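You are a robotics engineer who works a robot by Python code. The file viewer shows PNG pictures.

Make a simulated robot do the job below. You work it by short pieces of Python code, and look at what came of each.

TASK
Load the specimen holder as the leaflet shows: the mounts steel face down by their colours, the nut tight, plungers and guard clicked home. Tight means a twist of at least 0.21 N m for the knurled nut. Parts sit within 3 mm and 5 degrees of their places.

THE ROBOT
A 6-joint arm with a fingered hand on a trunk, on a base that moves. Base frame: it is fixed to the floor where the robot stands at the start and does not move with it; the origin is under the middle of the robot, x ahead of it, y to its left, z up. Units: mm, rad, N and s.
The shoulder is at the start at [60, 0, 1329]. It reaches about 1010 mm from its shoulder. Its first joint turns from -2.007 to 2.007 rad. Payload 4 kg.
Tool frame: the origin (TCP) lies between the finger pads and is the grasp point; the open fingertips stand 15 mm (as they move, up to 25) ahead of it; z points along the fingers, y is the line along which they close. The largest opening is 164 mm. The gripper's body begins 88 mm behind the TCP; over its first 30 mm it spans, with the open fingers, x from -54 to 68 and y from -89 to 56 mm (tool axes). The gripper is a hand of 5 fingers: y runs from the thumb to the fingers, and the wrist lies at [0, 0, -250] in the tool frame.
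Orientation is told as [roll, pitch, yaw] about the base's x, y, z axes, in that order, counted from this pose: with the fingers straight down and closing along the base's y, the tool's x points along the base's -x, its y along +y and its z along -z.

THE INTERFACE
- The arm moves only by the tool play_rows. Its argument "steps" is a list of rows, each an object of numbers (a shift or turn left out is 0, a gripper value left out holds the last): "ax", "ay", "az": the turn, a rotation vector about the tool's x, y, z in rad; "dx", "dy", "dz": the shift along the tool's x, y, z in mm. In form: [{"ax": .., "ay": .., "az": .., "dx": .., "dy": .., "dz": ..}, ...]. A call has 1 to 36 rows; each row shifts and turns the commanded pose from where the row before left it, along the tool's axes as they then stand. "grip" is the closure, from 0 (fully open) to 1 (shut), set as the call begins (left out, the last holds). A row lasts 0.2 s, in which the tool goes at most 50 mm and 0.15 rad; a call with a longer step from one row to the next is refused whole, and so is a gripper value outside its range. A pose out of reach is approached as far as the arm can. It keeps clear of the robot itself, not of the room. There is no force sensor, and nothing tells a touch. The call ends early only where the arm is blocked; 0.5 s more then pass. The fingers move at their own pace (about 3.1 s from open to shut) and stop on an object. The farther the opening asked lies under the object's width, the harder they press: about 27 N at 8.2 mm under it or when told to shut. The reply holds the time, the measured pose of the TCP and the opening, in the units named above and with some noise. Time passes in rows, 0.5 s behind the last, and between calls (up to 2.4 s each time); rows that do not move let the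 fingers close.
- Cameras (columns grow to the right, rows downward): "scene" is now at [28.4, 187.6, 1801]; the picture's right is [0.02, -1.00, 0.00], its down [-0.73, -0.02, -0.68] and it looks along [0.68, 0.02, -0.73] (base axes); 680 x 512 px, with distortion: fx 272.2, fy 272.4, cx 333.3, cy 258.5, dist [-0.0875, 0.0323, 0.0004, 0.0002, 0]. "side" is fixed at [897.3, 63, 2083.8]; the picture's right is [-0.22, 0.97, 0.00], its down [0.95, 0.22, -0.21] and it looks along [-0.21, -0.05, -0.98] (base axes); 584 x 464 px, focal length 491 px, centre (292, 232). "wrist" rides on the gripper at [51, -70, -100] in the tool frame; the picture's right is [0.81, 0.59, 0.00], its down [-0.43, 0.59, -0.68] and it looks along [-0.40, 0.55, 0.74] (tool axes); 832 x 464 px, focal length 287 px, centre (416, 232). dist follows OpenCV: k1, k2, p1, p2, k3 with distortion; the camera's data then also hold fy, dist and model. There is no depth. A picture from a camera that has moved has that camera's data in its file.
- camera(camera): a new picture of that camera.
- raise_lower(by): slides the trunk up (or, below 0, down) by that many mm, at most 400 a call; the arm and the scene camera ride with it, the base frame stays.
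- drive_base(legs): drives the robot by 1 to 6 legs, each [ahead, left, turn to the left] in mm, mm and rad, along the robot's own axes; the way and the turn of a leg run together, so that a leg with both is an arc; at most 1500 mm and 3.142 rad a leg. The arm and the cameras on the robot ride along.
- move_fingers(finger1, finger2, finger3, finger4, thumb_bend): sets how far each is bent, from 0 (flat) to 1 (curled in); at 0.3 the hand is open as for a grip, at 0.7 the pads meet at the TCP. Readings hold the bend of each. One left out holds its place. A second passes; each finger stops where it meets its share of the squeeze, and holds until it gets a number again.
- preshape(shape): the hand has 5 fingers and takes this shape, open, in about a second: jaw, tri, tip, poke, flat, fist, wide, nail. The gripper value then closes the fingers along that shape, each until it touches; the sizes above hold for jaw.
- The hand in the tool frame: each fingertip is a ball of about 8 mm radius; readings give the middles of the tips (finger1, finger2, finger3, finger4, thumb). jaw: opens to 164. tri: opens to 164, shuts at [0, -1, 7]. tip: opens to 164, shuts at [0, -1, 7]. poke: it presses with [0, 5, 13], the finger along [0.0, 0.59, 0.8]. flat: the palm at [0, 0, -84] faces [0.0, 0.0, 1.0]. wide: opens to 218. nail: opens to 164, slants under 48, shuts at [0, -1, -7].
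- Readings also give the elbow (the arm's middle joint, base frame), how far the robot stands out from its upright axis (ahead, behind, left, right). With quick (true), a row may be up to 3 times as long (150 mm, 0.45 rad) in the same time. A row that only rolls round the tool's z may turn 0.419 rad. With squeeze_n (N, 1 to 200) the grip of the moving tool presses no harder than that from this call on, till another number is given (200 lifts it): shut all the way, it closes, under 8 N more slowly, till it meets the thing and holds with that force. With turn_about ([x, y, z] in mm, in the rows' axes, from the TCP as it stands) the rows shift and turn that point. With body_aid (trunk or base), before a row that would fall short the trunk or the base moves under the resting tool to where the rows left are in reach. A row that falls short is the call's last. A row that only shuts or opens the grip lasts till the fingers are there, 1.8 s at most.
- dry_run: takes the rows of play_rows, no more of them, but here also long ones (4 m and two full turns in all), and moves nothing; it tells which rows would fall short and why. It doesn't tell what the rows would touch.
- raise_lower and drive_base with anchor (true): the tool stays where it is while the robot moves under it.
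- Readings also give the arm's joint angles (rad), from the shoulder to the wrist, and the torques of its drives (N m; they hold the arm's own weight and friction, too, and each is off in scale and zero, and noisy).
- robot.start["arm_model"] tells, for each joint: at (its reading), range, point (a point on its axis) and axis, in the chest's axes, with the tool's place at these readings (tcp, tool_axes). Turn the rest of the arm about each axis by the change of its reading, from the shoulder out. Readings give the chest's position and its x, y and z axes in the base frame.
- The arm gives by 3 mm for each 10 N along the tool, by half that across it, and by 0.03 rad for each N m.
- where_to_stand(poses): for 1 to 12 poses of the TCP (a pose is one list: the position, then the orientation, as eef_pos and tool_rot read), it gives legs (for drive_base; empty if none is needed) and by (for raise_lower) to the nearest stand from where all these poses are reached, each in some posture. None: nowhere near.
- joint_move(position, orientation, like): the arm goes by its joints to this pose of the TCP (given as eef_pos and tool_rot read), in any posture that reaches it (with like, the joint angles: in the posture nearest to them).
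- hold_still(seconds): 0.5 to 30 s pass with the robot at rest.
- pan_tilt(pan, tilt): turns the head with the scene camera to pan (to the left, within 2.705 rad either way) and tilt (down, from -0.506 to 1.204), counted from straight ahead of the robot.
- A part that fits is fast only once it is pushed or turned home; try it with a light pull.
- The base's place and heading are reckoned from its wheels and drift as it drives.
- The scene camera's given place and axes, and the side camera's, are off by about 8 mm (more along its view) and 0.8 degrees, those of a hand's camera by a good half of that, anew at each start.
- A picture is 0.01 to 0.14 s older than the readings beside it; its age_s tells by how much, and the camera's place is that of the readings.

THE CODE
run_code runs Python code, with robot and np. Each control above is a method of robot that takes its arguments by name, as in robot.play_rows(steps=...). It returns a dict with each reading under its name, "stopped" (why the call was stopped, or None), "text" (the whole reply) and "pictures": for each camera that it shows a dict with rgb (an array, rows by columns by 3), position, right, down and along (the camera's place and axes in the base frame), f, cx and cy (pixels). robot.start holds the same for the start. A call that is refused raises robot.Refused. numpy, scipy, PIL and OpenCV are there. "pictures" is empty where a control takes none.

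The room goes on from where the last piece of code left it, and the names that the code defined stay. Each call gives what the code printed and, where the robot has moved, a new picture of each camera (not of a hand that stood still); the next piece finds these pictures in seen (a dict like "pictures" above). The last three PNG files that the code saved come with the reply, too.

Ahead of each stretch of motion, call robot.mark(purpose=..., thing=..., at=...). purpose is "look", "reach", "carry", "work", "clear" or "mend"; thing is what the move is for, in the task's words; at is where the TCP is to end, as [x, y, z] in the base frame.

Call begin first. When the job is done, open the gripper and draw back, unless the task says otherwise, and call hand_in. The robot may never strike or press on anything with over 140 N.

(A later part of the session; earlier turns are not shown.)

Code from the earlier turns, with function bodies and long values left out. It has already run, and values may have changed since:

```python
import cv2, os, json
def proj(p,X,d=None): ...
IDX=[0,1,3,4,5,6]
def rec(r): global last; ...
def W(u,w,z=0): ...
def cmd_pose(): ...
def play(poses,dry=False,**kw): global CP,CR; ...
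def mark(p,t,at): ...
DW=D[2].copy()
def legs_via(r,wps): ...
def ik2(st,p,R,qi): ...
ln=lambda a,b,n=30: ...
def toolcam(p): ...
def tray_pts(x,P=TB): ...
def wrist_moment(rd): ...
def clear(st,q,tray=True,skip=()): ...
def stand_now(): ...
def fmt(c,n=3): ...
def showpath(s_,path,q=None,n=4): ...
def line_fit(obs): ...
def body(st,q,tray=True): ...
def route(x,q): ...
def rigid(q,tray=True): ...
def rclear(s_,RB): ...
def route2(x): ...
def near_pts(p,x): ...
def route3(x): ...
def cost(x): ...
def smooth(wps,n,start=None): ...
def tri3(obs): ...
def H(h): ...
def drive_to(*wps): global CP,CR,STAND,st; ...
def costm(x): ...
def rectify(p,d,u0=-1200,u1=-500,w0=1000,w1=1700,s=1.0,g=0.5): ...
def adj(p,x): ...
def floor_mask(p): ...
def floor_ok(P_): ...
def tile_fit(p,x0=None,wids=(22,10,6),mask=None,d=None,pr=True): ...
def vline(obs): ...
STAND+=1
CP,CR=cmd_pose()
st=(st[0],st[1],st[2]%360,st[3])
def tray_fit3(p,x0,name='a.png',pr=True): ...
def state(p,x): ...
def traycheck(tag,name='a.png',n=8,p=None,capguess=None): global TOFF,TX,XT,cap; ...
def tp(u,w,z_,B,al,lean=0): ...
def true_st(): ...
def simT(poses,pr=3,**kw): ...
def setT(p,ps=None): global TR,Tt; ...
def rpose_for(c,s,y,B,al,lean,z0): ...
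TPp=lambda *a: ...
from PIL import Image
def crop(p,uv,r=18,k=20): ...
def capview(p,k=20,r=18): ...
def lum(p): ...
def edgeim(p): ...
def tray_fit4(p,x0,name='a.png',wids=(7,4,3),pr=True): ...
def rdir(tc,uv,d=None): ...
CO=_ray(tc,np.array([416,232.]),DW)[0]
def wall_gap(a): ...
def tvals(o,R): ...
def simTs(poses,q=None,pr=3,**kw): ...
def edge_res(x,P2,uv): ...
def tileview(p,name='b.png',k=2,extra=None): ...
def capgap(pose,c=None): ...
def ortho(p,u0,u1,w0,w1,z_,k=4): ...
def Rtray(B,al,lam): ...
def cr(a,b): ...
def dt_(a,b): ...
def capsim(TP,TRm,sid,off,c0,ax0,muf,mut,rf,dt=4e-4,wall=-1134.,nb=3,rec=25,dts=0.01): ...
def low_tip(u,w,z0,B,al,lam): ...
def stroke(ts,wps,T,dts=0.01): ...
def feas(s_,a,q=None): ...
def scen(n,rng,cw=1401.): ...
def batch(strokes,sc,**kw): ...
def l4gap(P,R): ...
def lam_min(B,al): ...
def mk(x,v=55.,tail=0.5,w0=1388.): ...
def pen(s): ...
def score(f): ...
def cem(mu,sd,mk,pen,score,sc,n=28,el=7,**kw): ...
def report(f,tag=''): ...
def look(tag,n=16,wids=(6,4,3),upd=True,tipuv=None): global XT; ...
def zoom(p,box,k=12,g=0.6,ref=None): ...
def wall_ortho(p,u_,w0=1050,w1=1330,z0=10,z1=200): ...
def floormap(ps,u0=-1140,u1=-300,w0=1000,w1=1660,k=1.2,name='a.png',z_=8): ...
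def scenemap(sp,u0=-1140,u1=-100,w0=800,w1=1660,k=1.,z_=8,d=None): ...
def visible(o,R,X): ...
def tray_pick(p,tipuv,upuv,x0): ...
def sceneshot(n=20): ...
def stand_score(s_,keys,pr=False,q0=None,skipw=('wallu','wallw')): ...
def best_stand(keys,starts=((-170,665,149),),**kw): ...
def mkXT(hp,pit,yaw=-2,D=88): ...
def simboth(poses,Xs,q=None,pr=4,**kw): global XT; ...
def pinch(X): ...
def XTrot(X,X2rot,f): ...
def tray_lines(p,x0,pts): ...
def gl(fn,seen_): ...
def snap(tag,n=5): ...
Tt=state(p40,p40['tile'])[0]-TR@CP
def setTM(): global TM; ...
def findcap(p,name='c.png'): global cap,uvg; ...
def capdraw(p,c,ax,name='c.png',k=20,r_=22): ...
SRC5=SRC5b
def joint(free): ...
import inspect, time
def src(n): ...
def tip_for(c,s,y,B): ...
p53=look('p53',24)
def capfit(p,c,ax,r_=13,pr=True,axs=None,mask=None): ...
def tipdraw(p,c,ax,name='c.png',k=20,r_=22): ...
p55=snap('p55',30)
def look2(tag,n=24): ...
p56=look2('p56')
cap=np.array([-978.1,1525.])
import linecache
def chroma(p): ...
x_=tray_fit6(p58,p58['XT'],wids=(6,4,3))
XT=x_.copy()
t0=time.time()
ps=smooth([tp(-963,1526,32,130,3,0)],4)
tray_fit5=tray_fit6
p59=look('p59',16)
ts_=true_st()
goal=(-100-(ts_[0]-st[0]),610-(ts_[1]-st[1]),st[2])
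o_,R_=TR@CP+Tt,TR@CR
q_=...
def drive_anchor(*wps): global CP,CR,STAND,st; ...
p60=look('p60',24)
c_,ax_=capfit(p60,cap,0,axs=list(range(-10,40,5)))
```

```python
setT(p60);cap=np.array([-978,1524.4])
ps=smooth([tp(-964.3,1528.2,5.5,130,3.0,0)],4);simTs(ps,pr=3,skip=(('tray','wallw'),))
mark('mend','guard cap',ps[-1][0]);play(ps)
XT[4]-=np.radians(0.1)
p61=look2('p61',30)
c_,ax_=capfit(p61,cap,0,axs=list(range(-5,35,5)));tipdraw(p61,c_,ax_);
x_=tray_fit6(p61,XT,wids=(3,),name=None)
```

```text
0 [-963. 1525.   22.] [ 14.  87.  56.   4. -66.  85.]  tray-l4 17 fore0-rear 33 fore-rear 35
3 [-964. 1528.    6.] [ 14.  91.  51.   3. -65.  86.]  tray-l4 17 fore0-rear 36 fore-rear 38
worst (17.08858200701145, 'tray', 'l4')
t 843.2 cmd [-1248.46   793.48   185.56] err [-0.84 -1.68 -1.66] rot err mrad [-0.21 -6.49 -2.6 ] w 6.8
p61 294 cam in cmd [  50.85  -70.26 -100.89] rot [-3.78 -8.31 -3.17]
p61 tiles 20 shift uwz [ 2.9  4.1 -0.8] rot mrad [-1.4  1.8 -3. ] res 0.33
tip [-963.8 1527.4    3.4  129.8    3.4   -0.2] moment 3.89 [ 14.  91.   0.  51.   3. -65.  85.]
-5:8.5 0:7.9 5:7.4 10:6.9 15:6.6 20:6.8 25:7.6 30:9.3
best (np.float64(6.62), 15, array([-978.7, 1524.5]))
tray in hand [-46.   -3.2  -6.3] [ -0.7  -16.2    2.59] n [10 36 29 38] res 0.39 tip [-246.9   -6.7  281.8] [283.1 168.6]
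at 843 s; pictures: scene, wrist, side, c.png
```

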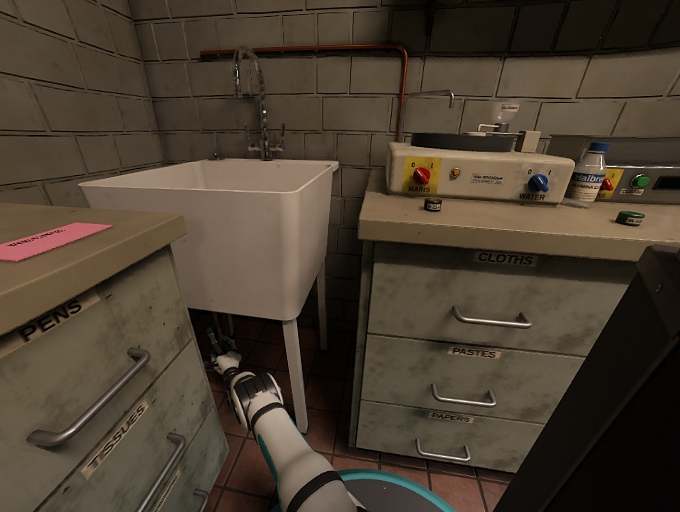

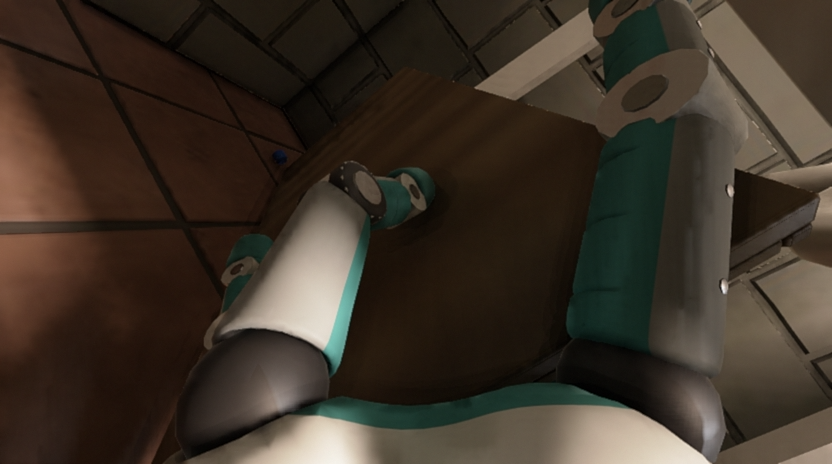

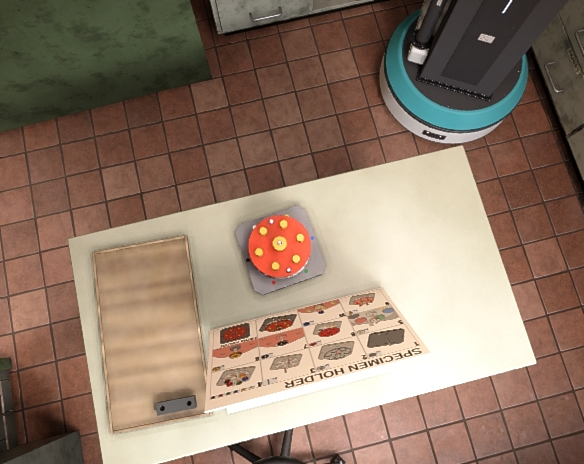

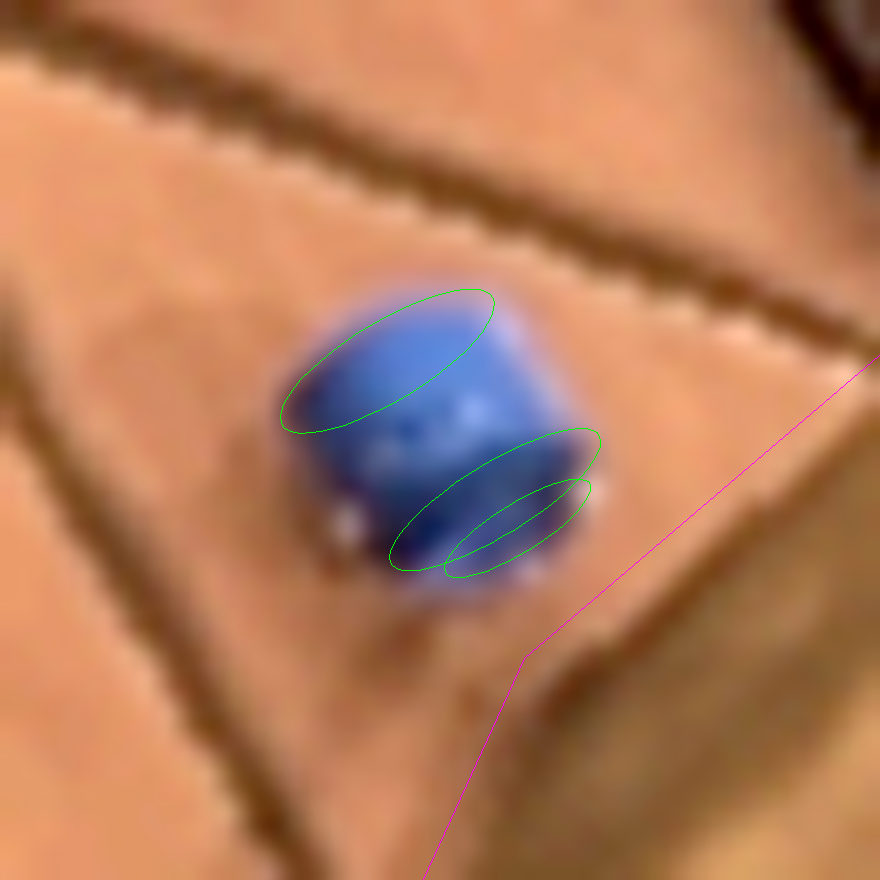

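```python
def edgeview(p,x,box=(255,55,425,215),k=5):
    a=np.ascontiguousarray(zoom(p,box,k,0.6));tc_=toolcam(p);B_=tray_pts(x)
    for i in (1,2,3):
        X=ln(B_[i],B_[(i+1)%4],60);X=X[(X-CO)@tc_['along']>0.45*np.linalg.norm(X-CO,axis=1)]
        for uv in (proj(tc_,X,DW)-box[:2])*k: cv2.circle(a,(int(uv[0]),int(uv[1])),1,(0,255,0),-1)
    return a
Image.fromarray(np.hstack([edgeview(p60,p60['XT']),edgeview(p61,p60['XT'])])).save('a.png')
print(p60['read']['fingertips'],p61['read']['fingertips'])
Image.fromarray(np.hstack([zoom(p,(700,150,832,310),5,0.6) for p in (p60,p61)])).save('b.png')
```

```text
[[89.5, -29.0, 5.2], [5.7, 10.1, 7.1], [-7.9, 10.7, 6.7], [-89.0, -29.5, 5.9], [-0.2, -7.1, 5.4]] [[89.5, -29.0, 5.2], [5.7, 10.1, 7.1], [-7.9, 10.7, 6.7], [-89.0, -29.5, 5.9], [-0.4, -7.3, 6.5]]
at 843 s; pictures: a.png, b.png
```

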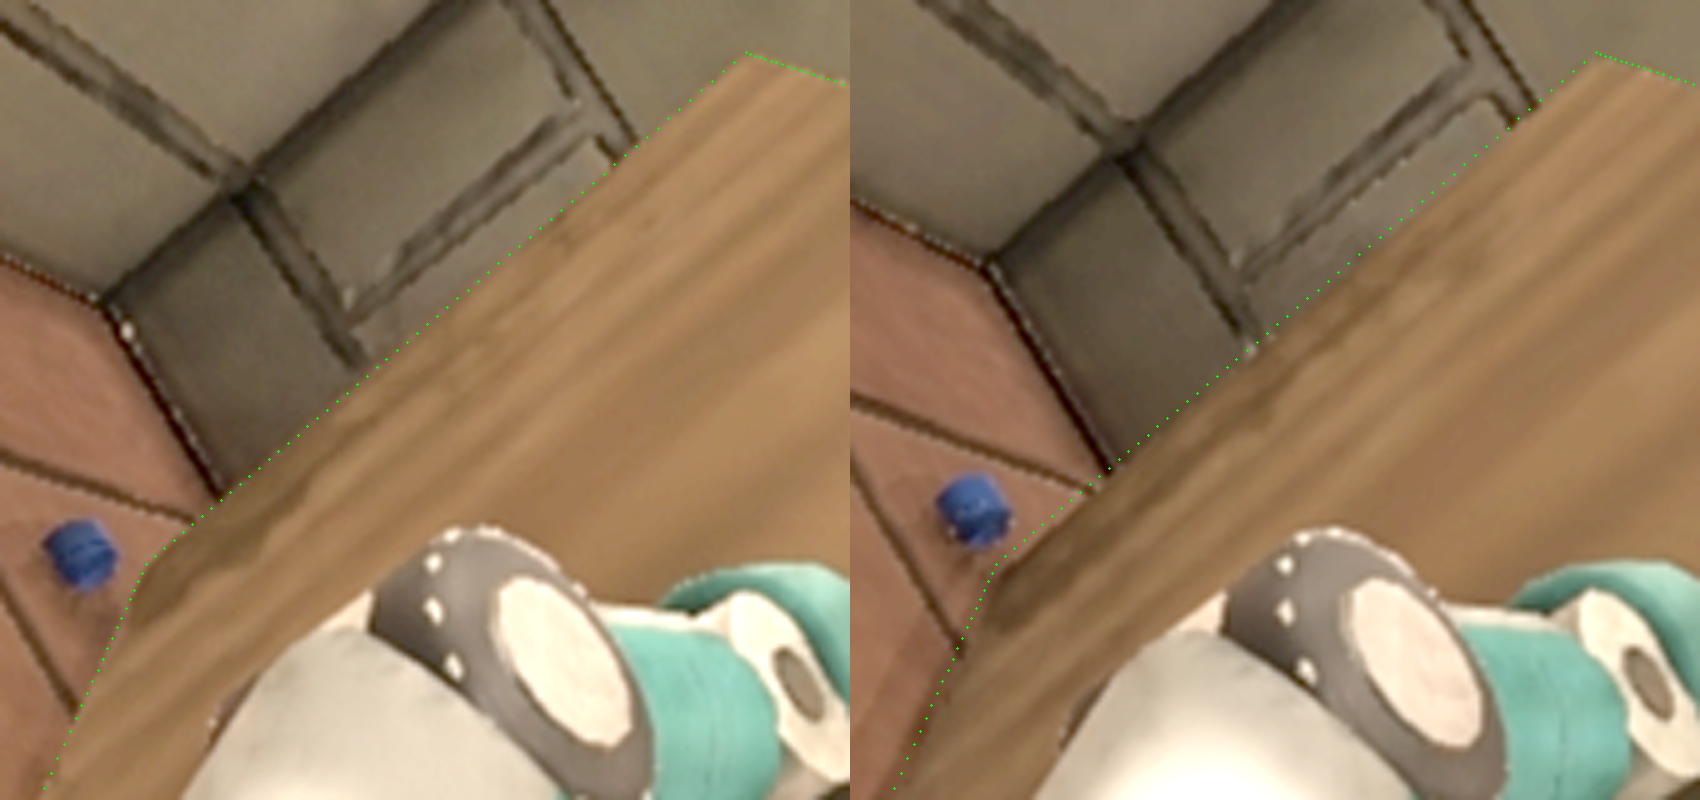

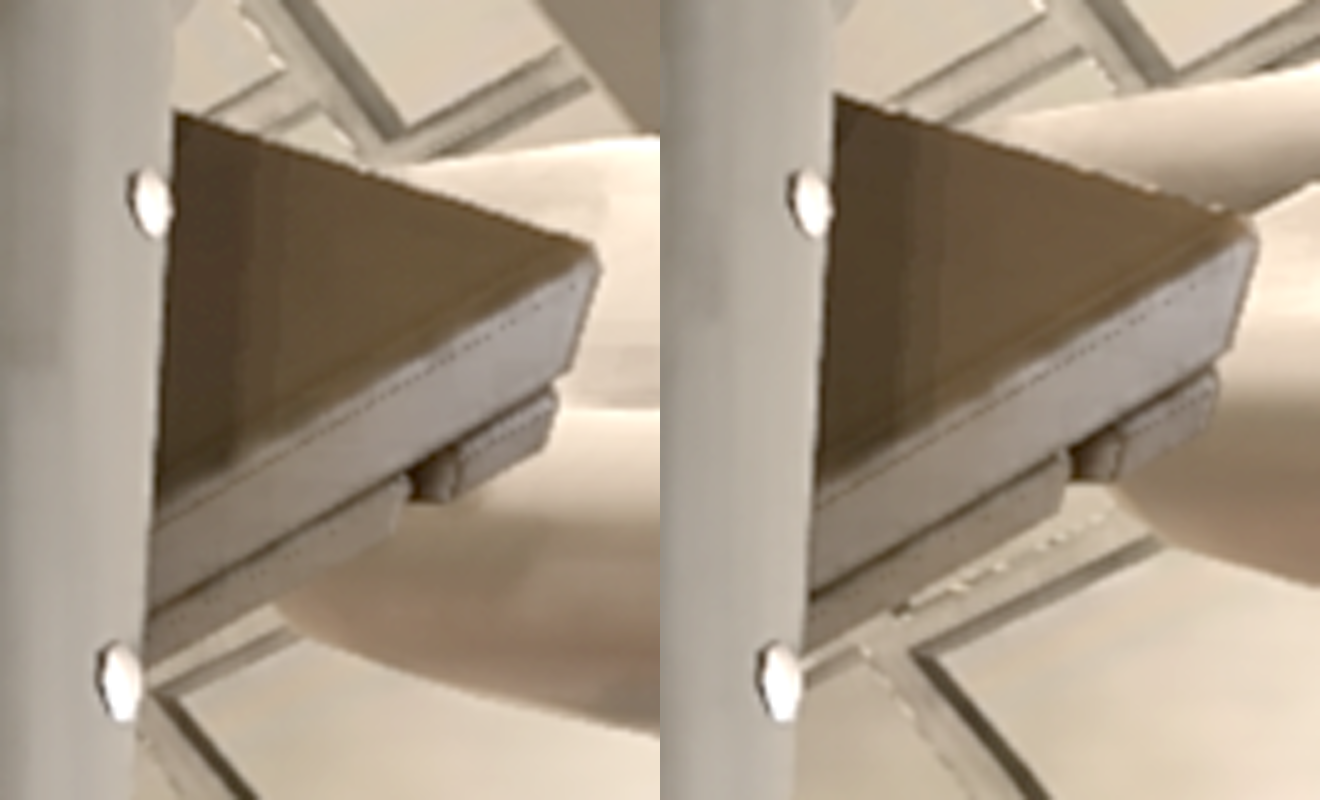

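```python
SRC7=SRC5.replace('def tray_fit5','def tray_fit7').replace("[xs[0],ty,xs[2]])/[3,1,0.8]","xs[:3])/[0.5,0.3,0.5]").replace("if i==0 and uv[0]<740: continue","if i in (0,3): continue");exec(SRC7)
for p in (p60,p61):
    x_=tray_fit7(p,p60['XT'],wids=(5,3,2),name=None);XT=x_.copy();print(tvals(*state(p,p['tile'])).round(1))
p61['XT']=XT.copy();p61['tv']=tvals(*state(p61,p61['tile']))
Image.fromarray(edgeview(p61,XT)).save('a.png');tipdraw(p61,(-978.7,1524.5),12);
# the first nudge again, by the same method
XTk=XT.copy()
for p in (p53,p55,p56):
    XT=tray_fit7(p,p53['XT'],wids=(5,3,2),name=None);print(p['tag'],tvals(*state(p,p['tile'])).round(1))
XT=XTk
```

```text
tray in hand [-47.9  -4.1  -5.9] [ -0.68 -15.66   2.14] n [ 0 44 29  0] res 0.28 tip [-246.1   -6.4  284.1] [284.1 167.7]
[-963.4 1523.5   24.8  129.9    3.4   -0.3]
tray in hand [-48.2  -4.1  -6. ] [ -0.92 -15.79   1.69] n [ 0 44 30  0] res 0.28 tip [-247.1   -3.8  283.5] [285.  169.5]
[-961.8 1528.6    2.5  129.6    3.5   -0.6]
tray in hand [-41.8  -4.   -4.9] [ -0.65 -10.84   1.47] n [ 0 46 30  0] res 0.25 tip [-215.6   -4.1  300.7] [301.6 152.5]
p53 [-962.2 1559.6   25.2  125.1    1.4    0.9]
tray in hand [-41.9  -3.9  -4.9] [ -0.6  -10.91   1.46] n [ 0 46 29  0] res 0.21 tip [-216.    -4.4  300.5] [301.2 152.7]
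p55 [-966.  1562.9    3.3  125.1    1.1    0.4]
tray in hand [-42.1  -3.9  -4.9] [ -0.71 -10.92   1.32] n [ 0 47 30  0] res 0.24 tip [-216.3   -3.3  300.4] [301.7 153.3]
p56 [-986.7 1562.3    2.6  125.     1.1    0.3]
at 843 s; pictures: a.png, c.png
```

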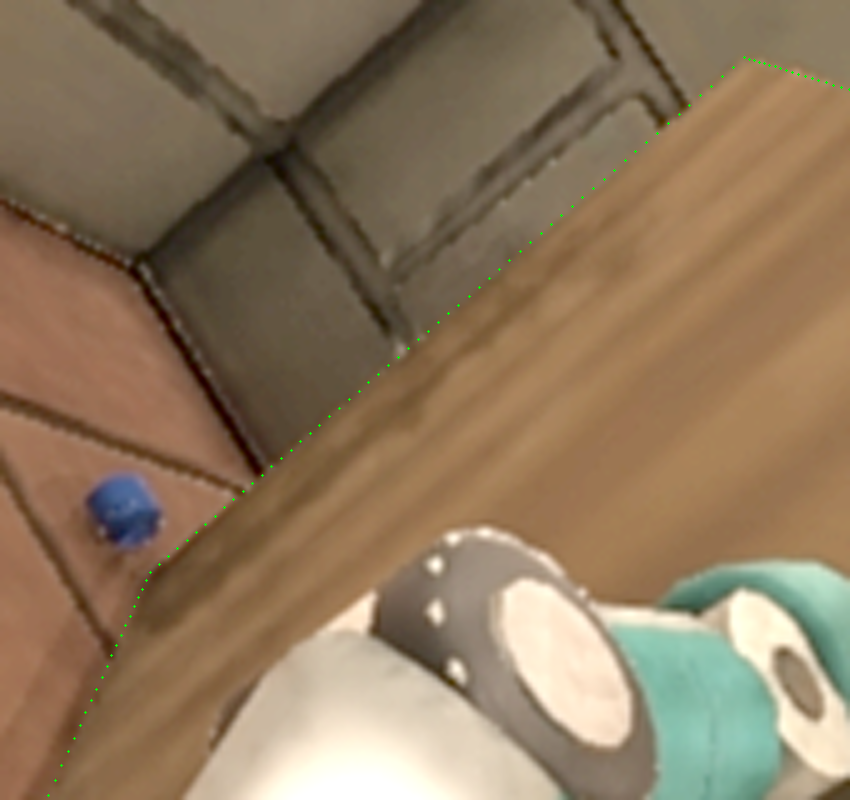

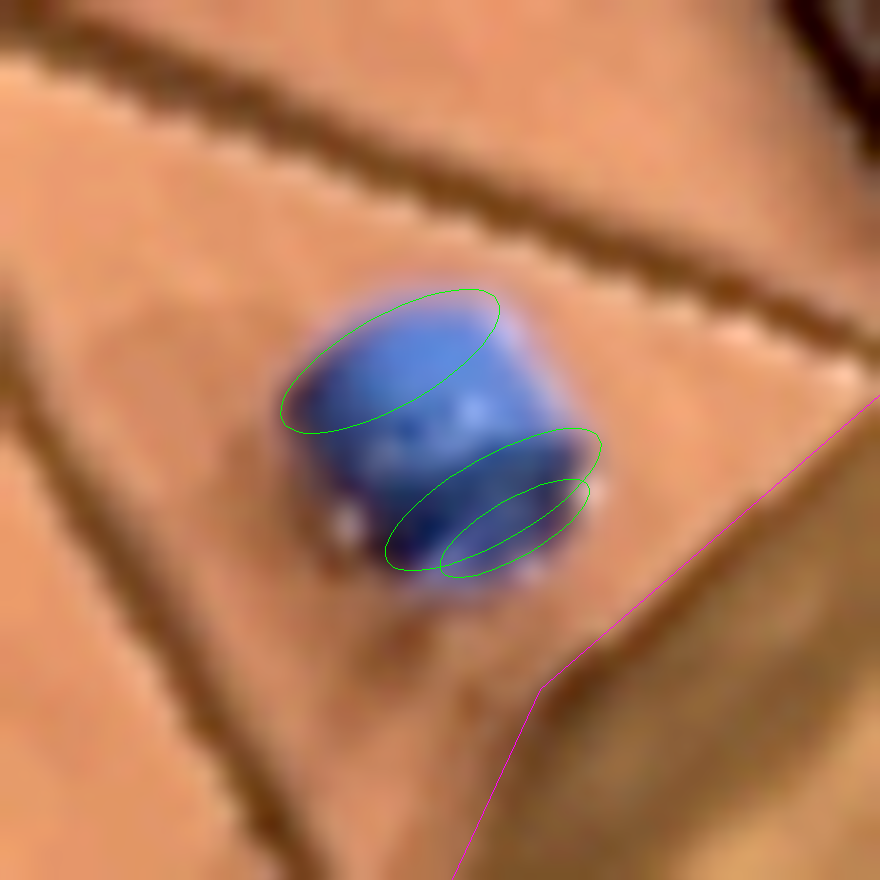

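```python
setT(p61);v=p61['tv']
pts=[(-964,1528.2,4),(-967.5,1527.4,4.8),(-970.5,1526.8,5),(-973.2,1526.6,5),(-976,1526.5,5),(-978.8,1526.2,5),(-981.5,1525.5,5),(-983.5,1524.7,5)]
ps=[tp(*p_,*v[3:]) for p_ in pts];simTs(ps,pr=7,skip=(('tray','wallw'),))
mark('mend','guard cap',ps[-1][0]);play(ps)
def look3(tag,n=24):
    global XT
    p=snap(tag,n);XT=tray_fit7(p,XT,wids=(5,3,2),name=None);p['XT']=XT.copy();x=tile_fit(p);p['tv']=tvals(*state(p,x));print('tip',p['tv'].round(1),'moment',wrist_moment(p['read'])[1],np.degrees(last['joint angles']).round(0));return p
p62=look3('p62');findcap(p62,'b.png')
c_,ax_=capfit(p62,cap,0,axs=list(range(-20,65,5)));tipdraw(p62,c_,ax_);
```

```text
0 [-964. 1528.    4.] [ 14.  91.  52.   3. -65.  85.]  tray-l4 17 fore0-rear 31 fore-rear 34
7 [-984. 1525.    5.] [ 13.  93.  47.   5. -62.  84.]  fore0-rear 20 fore-rear 21 tray-l4 37
worst (17.72922072061518, 'tray', 'l4')
t 845.2 cmd [-1265.89   780.04   188.16] err [-0.71 -0.54 -0.86] rot err mrad [ 0.52 -5.78 -3.62] w 6.7
p62 295 cam in cmd [  50.8   -70.19 -100.69] rot [-2.94 -8.97 -3.39]
tray in hand [-48.2  -4.1  -6. ] [ -0.91 -15.94   1.76] n [ 0 43 28  0] res 0.3 tip [-247.9   -4.1  283. ] [284.4 169.8]
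p62 tiles 20 shift uwz [ 2.7  5.  -0.6] rot mrad [-1.2  1.7 -5.1] res 0.32
tip [-982.9 1525.4    4.2  129.5    3.6   -0.5] moment 4.0 [ 13.  93.   0.  47.   5. -62.  84.]
blue 16.0 (np.int64(276), np.int64(164))
cap [-983.1 1501.4] [275.4 164.8] l,y,s [  3.7 -15.4  18.7]
-20:17.4 -15:17.0 -10:16.4 -5:15.5 0:14.2 5:12.6 10:10.8 15:8.8 20:7.2 25:6.0 30:5.9 35:6.1 40:6.6 45:8.0 50:9.9 55:12.1 60:14.2
best (np.float64(5.9), 30, array([-981.2, 1499.2]))
at 845 s; pictures: scene, wrist, side, b.png, c.png
```

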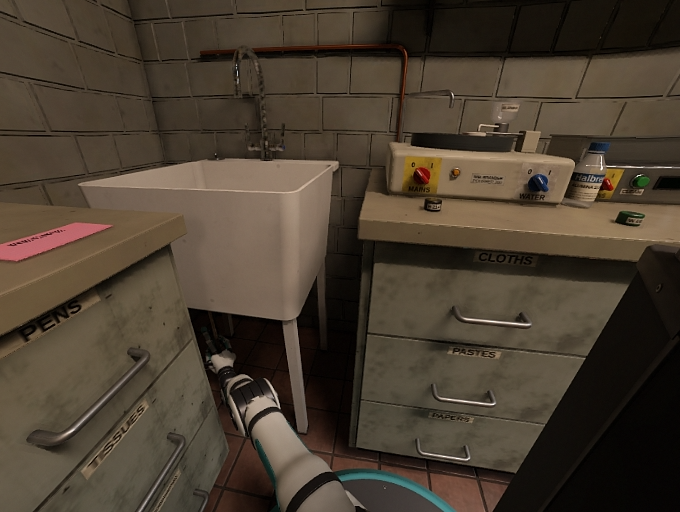

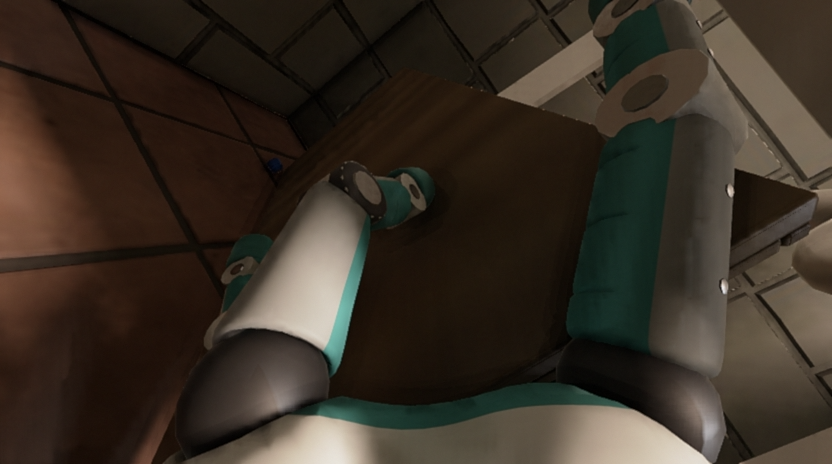

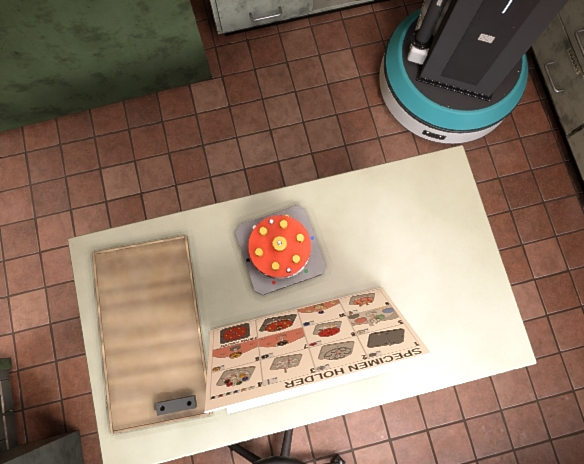

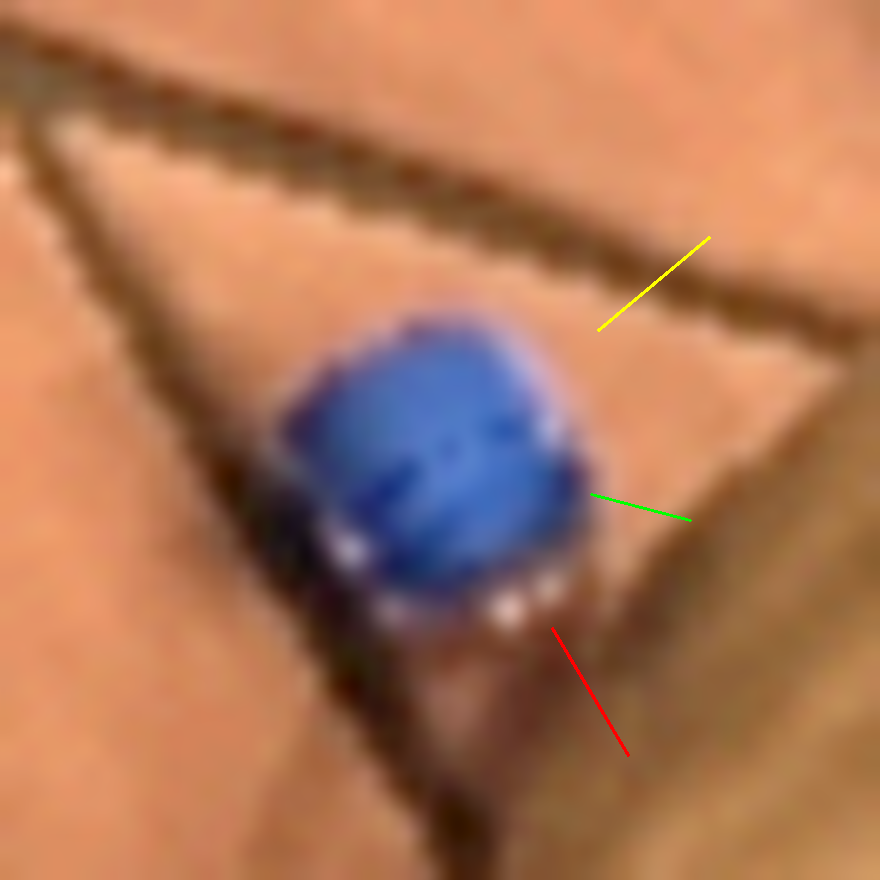

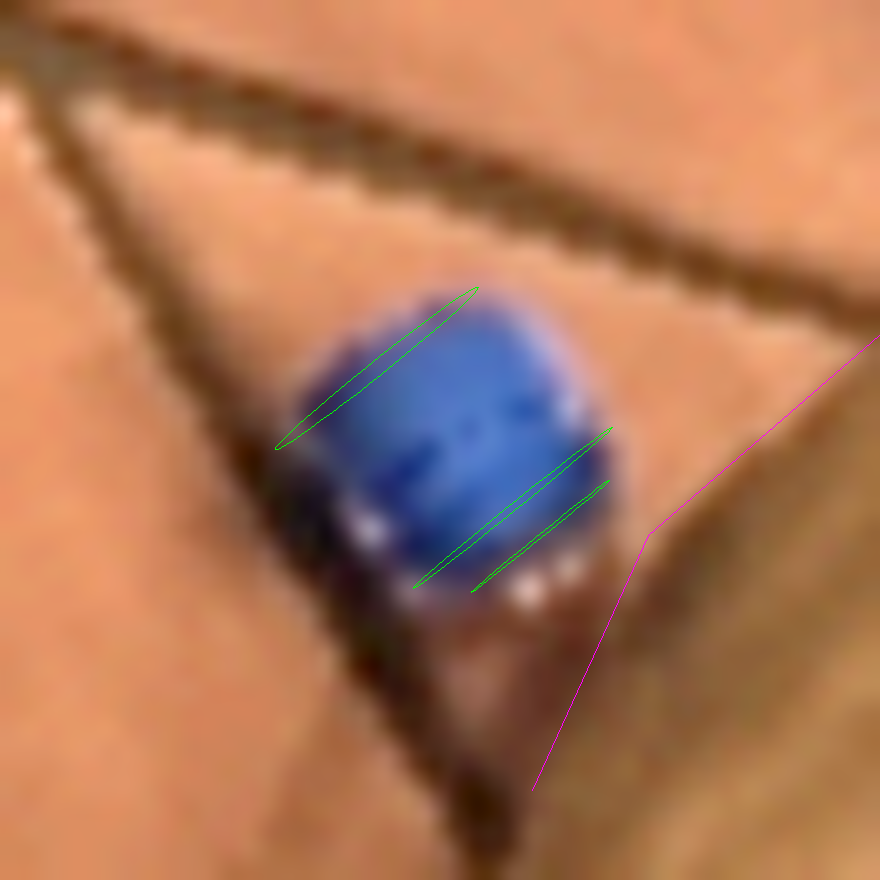

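```python
ims=[capdraw(p62,(-981.2,1499.2),ax,None,k=16,r_=12) for ax in (10,16,22,28)]
Image.fromarray(np.hstack(ims)).save('b.png')
setT(p62);cap=np.array([-981.2,1499.2])
pre=(-967.6,1503.3,5.5,133,3.5,-0.5)
ps=smooth([tp(-972.5,1514.5,6.5,131.5,3.5,-0.5),tp(*pre)],5);q_=simTs(ps,pr=2,skip=(('tray','wallw'),))
simTs([tp(-993,1491,5,133,3.5,-0.5)],q=q_)
mark('mend','guard cap',ps[-1][0]);play(ps)
p63=look3('p63',30)
c_,ax_=capfit(p63,cap,0,axs=list(range(0,55,5)));tipdraw(p63,c_,22);
```

```text
0 [-981. 1524.    5.] [ 13.  92.  49.   4. -63.  85.]  fore0-rear 22 fore-rear 24 tray-l4 34
2 [-972. 1513.    7.] [ 15.  89.  55.   1. -66.  87.]  tray-l4 27 fore0-rear 35 fore-rear 38
4 [-968. 1503.    6.] [ 16.  88.  58.  -2. -68.  89.]  tray-l4 28 fore0-rear 42 fore-rear 45
worst (22.292165690049274, 'fore0', 'rear')
0 [-993. 1491.    5.] [ 13.  89.  55.   1. -67.  87.]  fore0-rear 23 fore-rear 24 tray-l4 55
worst (23.08224120417148, 'fore0', 'rear')
t 846.9 cmd [-1234.41   786.01   188.34] err [-0.29 -0.21 -2.14] rot err mrad [-4.86 -3.15 -0.44] w 6.8
p63 296 cam in cmd [  51.48  -71.26 -101.22] rot [-2.85 -7.27  2.94]
tray in hand [-48.2  -4.1  -6. ] [ -0.58 -16.37   2.32] n [ 0 43 29  0] res 0.26 tip [-249.9   -7.4  281.5] [281.4 169.4]
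p63 tiles 21 shift uwz [ 2.9  5.9 -0.9] rot mrad [-2.1  1.6 -5.2] res 0.31
tip [-970.9 1499.3    3.   133.5    3.9    0.4] moment 3.9 [ 16.  88.   0.  57.  -1. -68.  89.]
0:10.0 5:9.0 10:8.0 15:6.9 20:6.0 25:5.6 30:6.0 35:7.4 40:7.1 45:6.8 50:7.2
best (np.float64(5.58), 25, array([-982.5, 1500.4]))
at 847 s; pictures: scene, wrist, side, b.png, c.png
```

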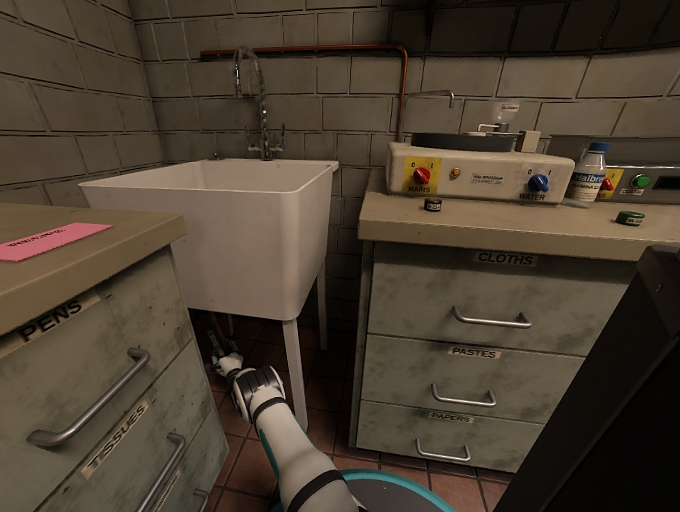

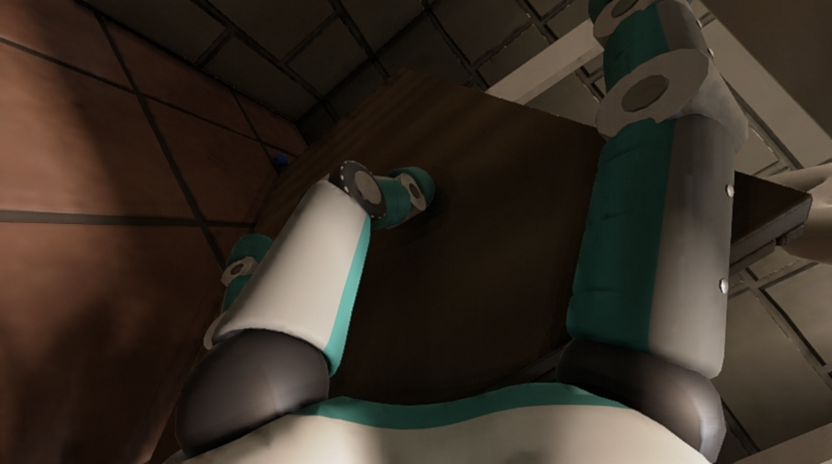

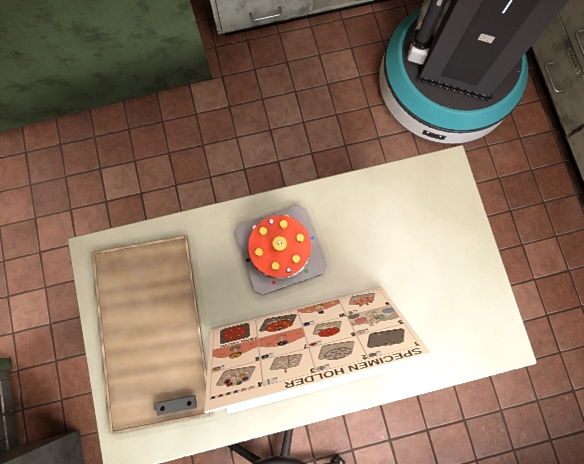

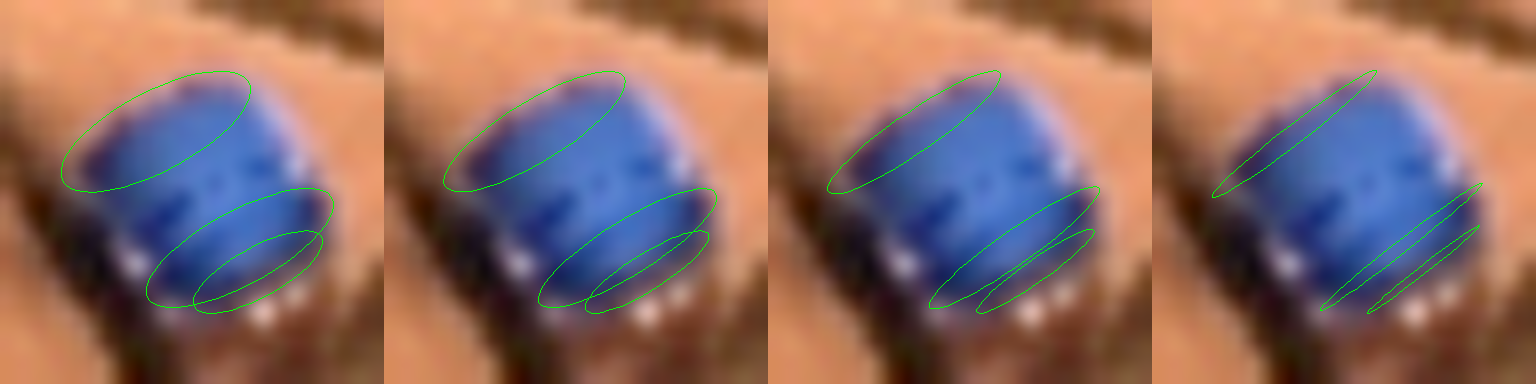

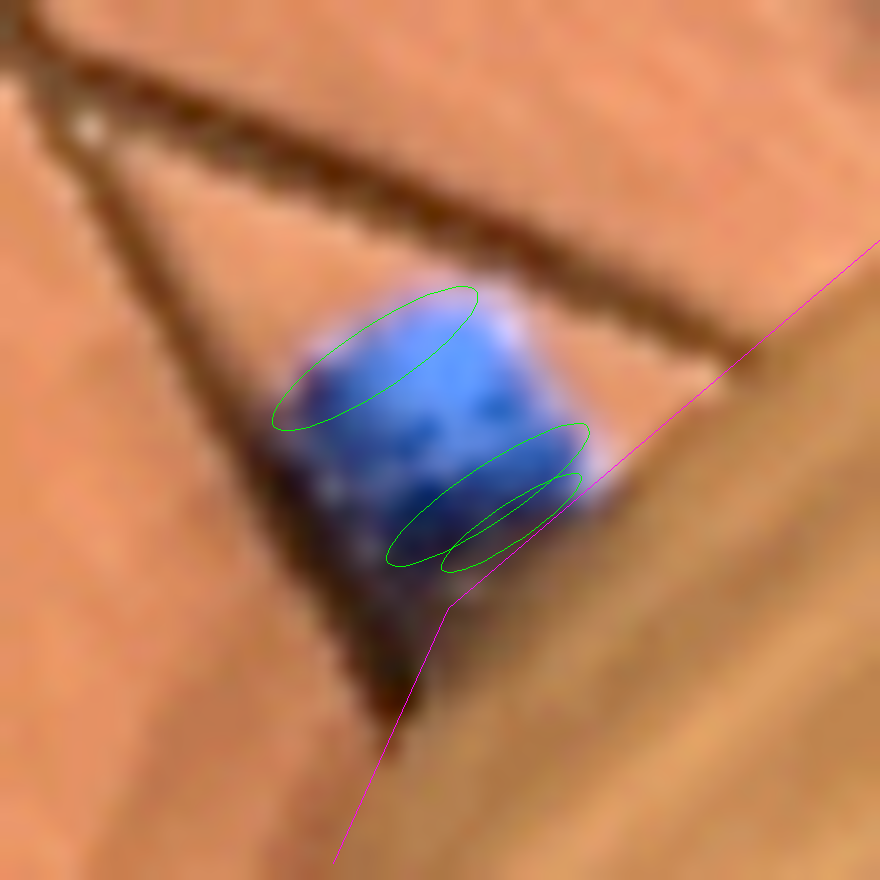

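```python
setT(p63);v=p63['tv']
P_=np.array([-970.9,1503.2]);pts=[(-970.4,1501.5,5),(*P_,6)]
for d_ in (195,195,198,201,204,207,210,213,215):
    P_=P_+(3 if d_<215 else 1.5)*np.array([np.cos(np.radians(d_)),np.sin(np.radians(d_))]);pts.append((*P_,6.3))
ps=[tp(*p_,133,v[4],v[5]) for p_ in pts];simTs(ps,pr=10,skip=(('tray','wallw'),))
mark('mend','guard cap',ps[-1][0]);play(ps)
p64=look3('p64',30);findcap(p64,'b.png')
c_,ax_=capfit(p64,cap,0,axs=list(range(0,75,5)));tipdraw(p64,c_,ax_);
```

```text
0 [-970. 1502.    5.] [ 15.  88.  58.  -1. -68.  88.]  tray-l4 31 fore0-rear 40 fore-rear 43
10 [-994. 1493.    6.] [ 13.  89.  55.   2. -66.  87.]  fore0-rear 23 fore-rear 25 tray-l4 55
worst (23.945849272736325, 'fore0', 'rear')
t 849.4 cmd [-1253.06   767.07   191.6 ] err [ 1.26 -0.07  0.2 ] rot err mrad [-4.67 -0.99 -2.65] w 6.8
p64 297 cam in cmd [  51.45  -70.54 -101.02] rot [-2.85 -6.04  3.47]
tray in hand [-48.4  -4.   -6.1] [ -0.61 -16.53   2.13] n [ 0 43 30  0] res 0.55 tip [-250.9   -6.7  280.9] [281.3 170.3]
p64 tiles 19 shift uwz [ 4.2  6.6 -0.5] rot mrad [-1.8  1.8 -3.8] res 0.36
tip [-992.4 1494.1    6.3  133.     4.     0.2] moment 3.95 [ 13.  89.   0.  54.   1. -66.  87.]
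blue 7.3 (np.int64(279), np.int64(161))
cap [-1002.7  1492.9] [278.8 163.5] l,y,s [ 3.1 -8.4 -6. ]
0:10.3 5:9.3 10:8.2 15:6.9 20:5.8 25:5.1 30:5.0 35:5.8 40:5.6 45:5.8 50:6.7 55:7.9 60:9.4 65:10.8 70:12.1
best (np.float64(5.02), 30, array([-1001.8,  1493. ]))
at 849 s; pictures: scene, wrist, side, b.png, c.png
```

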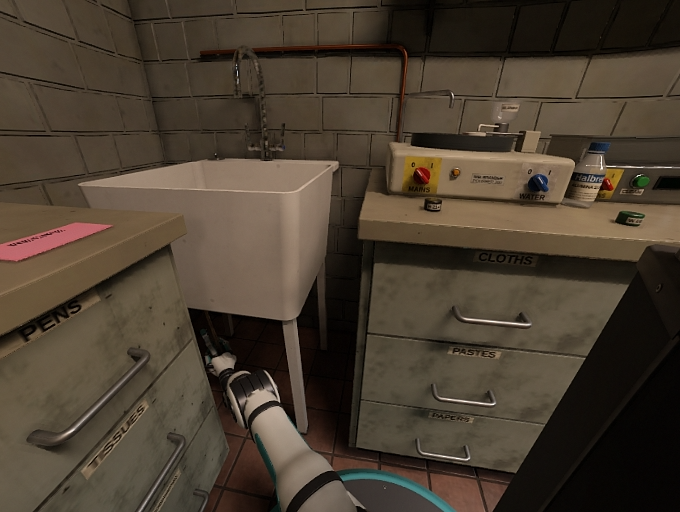

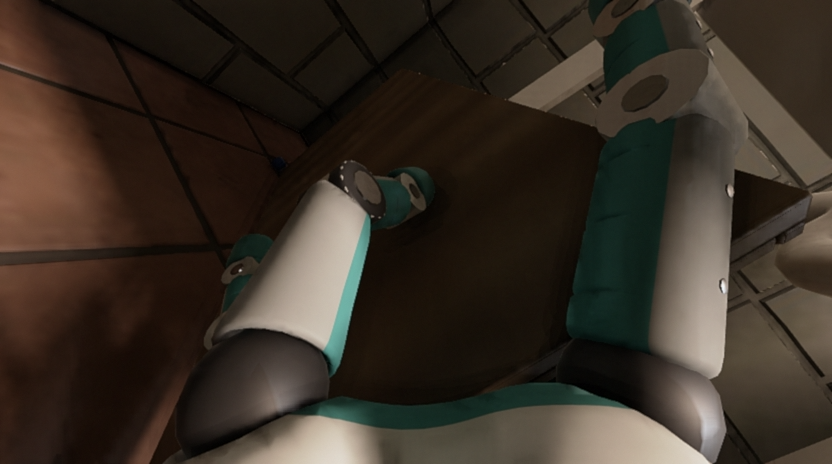

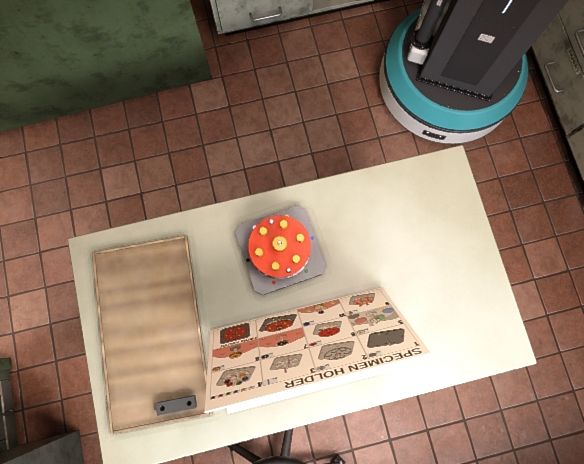

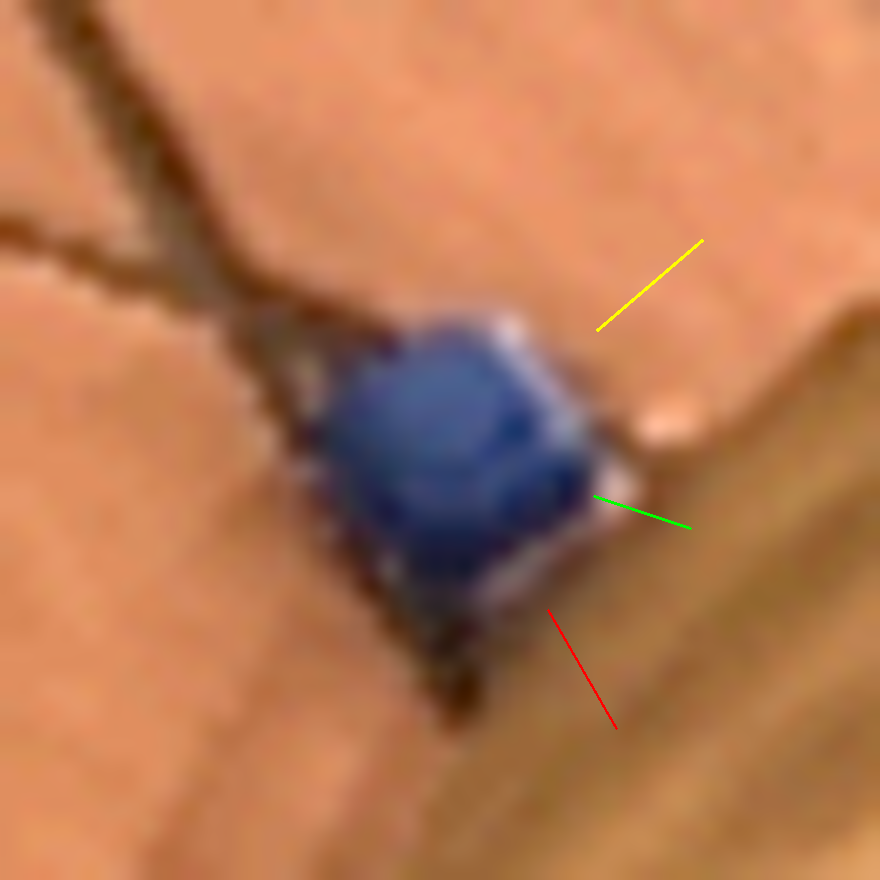

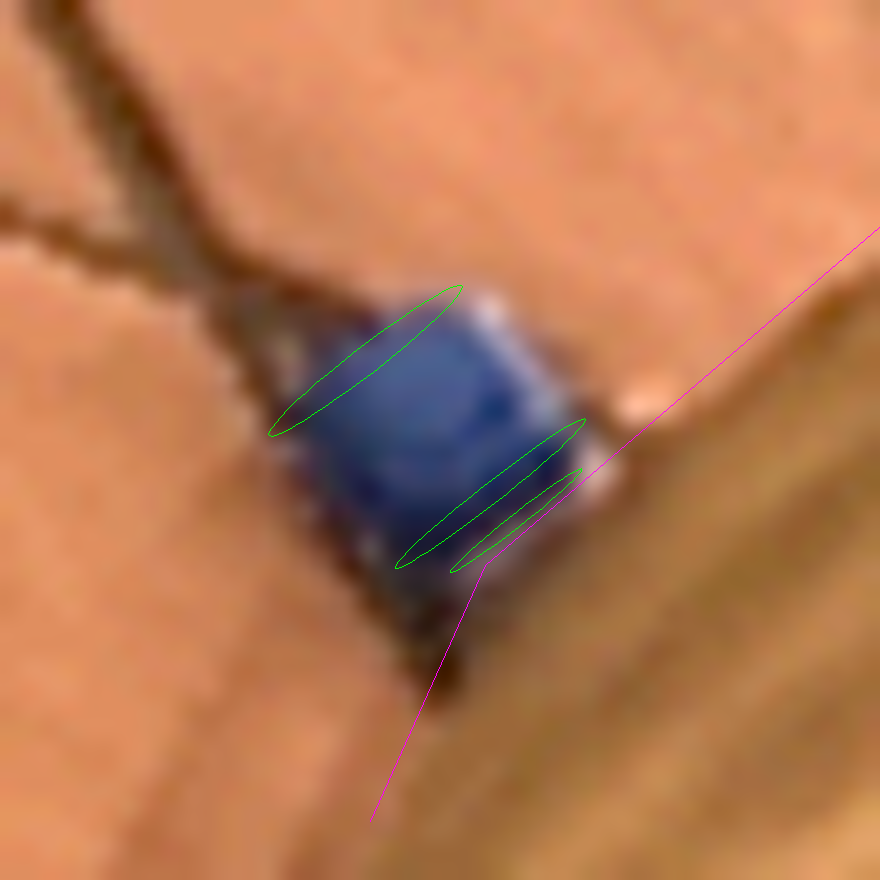

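```python
p65=snap('p65',60);p65['tile']=p64['tile'];p65['XT']=XT
def crop(p,c,r_=13,k=15,g=0.6):
    uv=proj(adj(p,p['tile']),W(*c,8.95)[None],DW)[0].astype(int);a=p['rgb'][uv[1]-r_:uv[1]+r_,uv[0]-r_:uv[0]+r_].astype(np.float32)
    b=a[:,:,2];b=np.clip(b/np.percentile(b,99),0,1)
    return np.vstack([cv2.resize(np.clip((a/a.mean())**g*130,0,255).astype(np.uint8),None,fx=k,fy=k,interpolation=cv2.INTER_LANCZOS4),cv2.resize((np.dstack([b]*3)*255).astype(np.uint8),None,fx=k,fy=k,interpolation=cv2.INTER_LANCZOS4)])
Image.fromarray(np.hstack([crop(p56,(-978,1525)),crop(p60,(-978,1524)),crop(p62,(-981,1499)),crop(p65,(-1002,1493))])).save('a.png')
ims=[capdraw(p65,(-1001.8,1493),ax,None,k=16,r_=12) for ax in (20,30,40,50)]
Image.fromarray(np.hstack(ims)).save('b.png')
```

```text
p65 298 cam in cmd [  51.45  -70.54 -101.02] rot [-2.85 -6.04  3.47]
at 849 s; pictures: a.png, b.png
```

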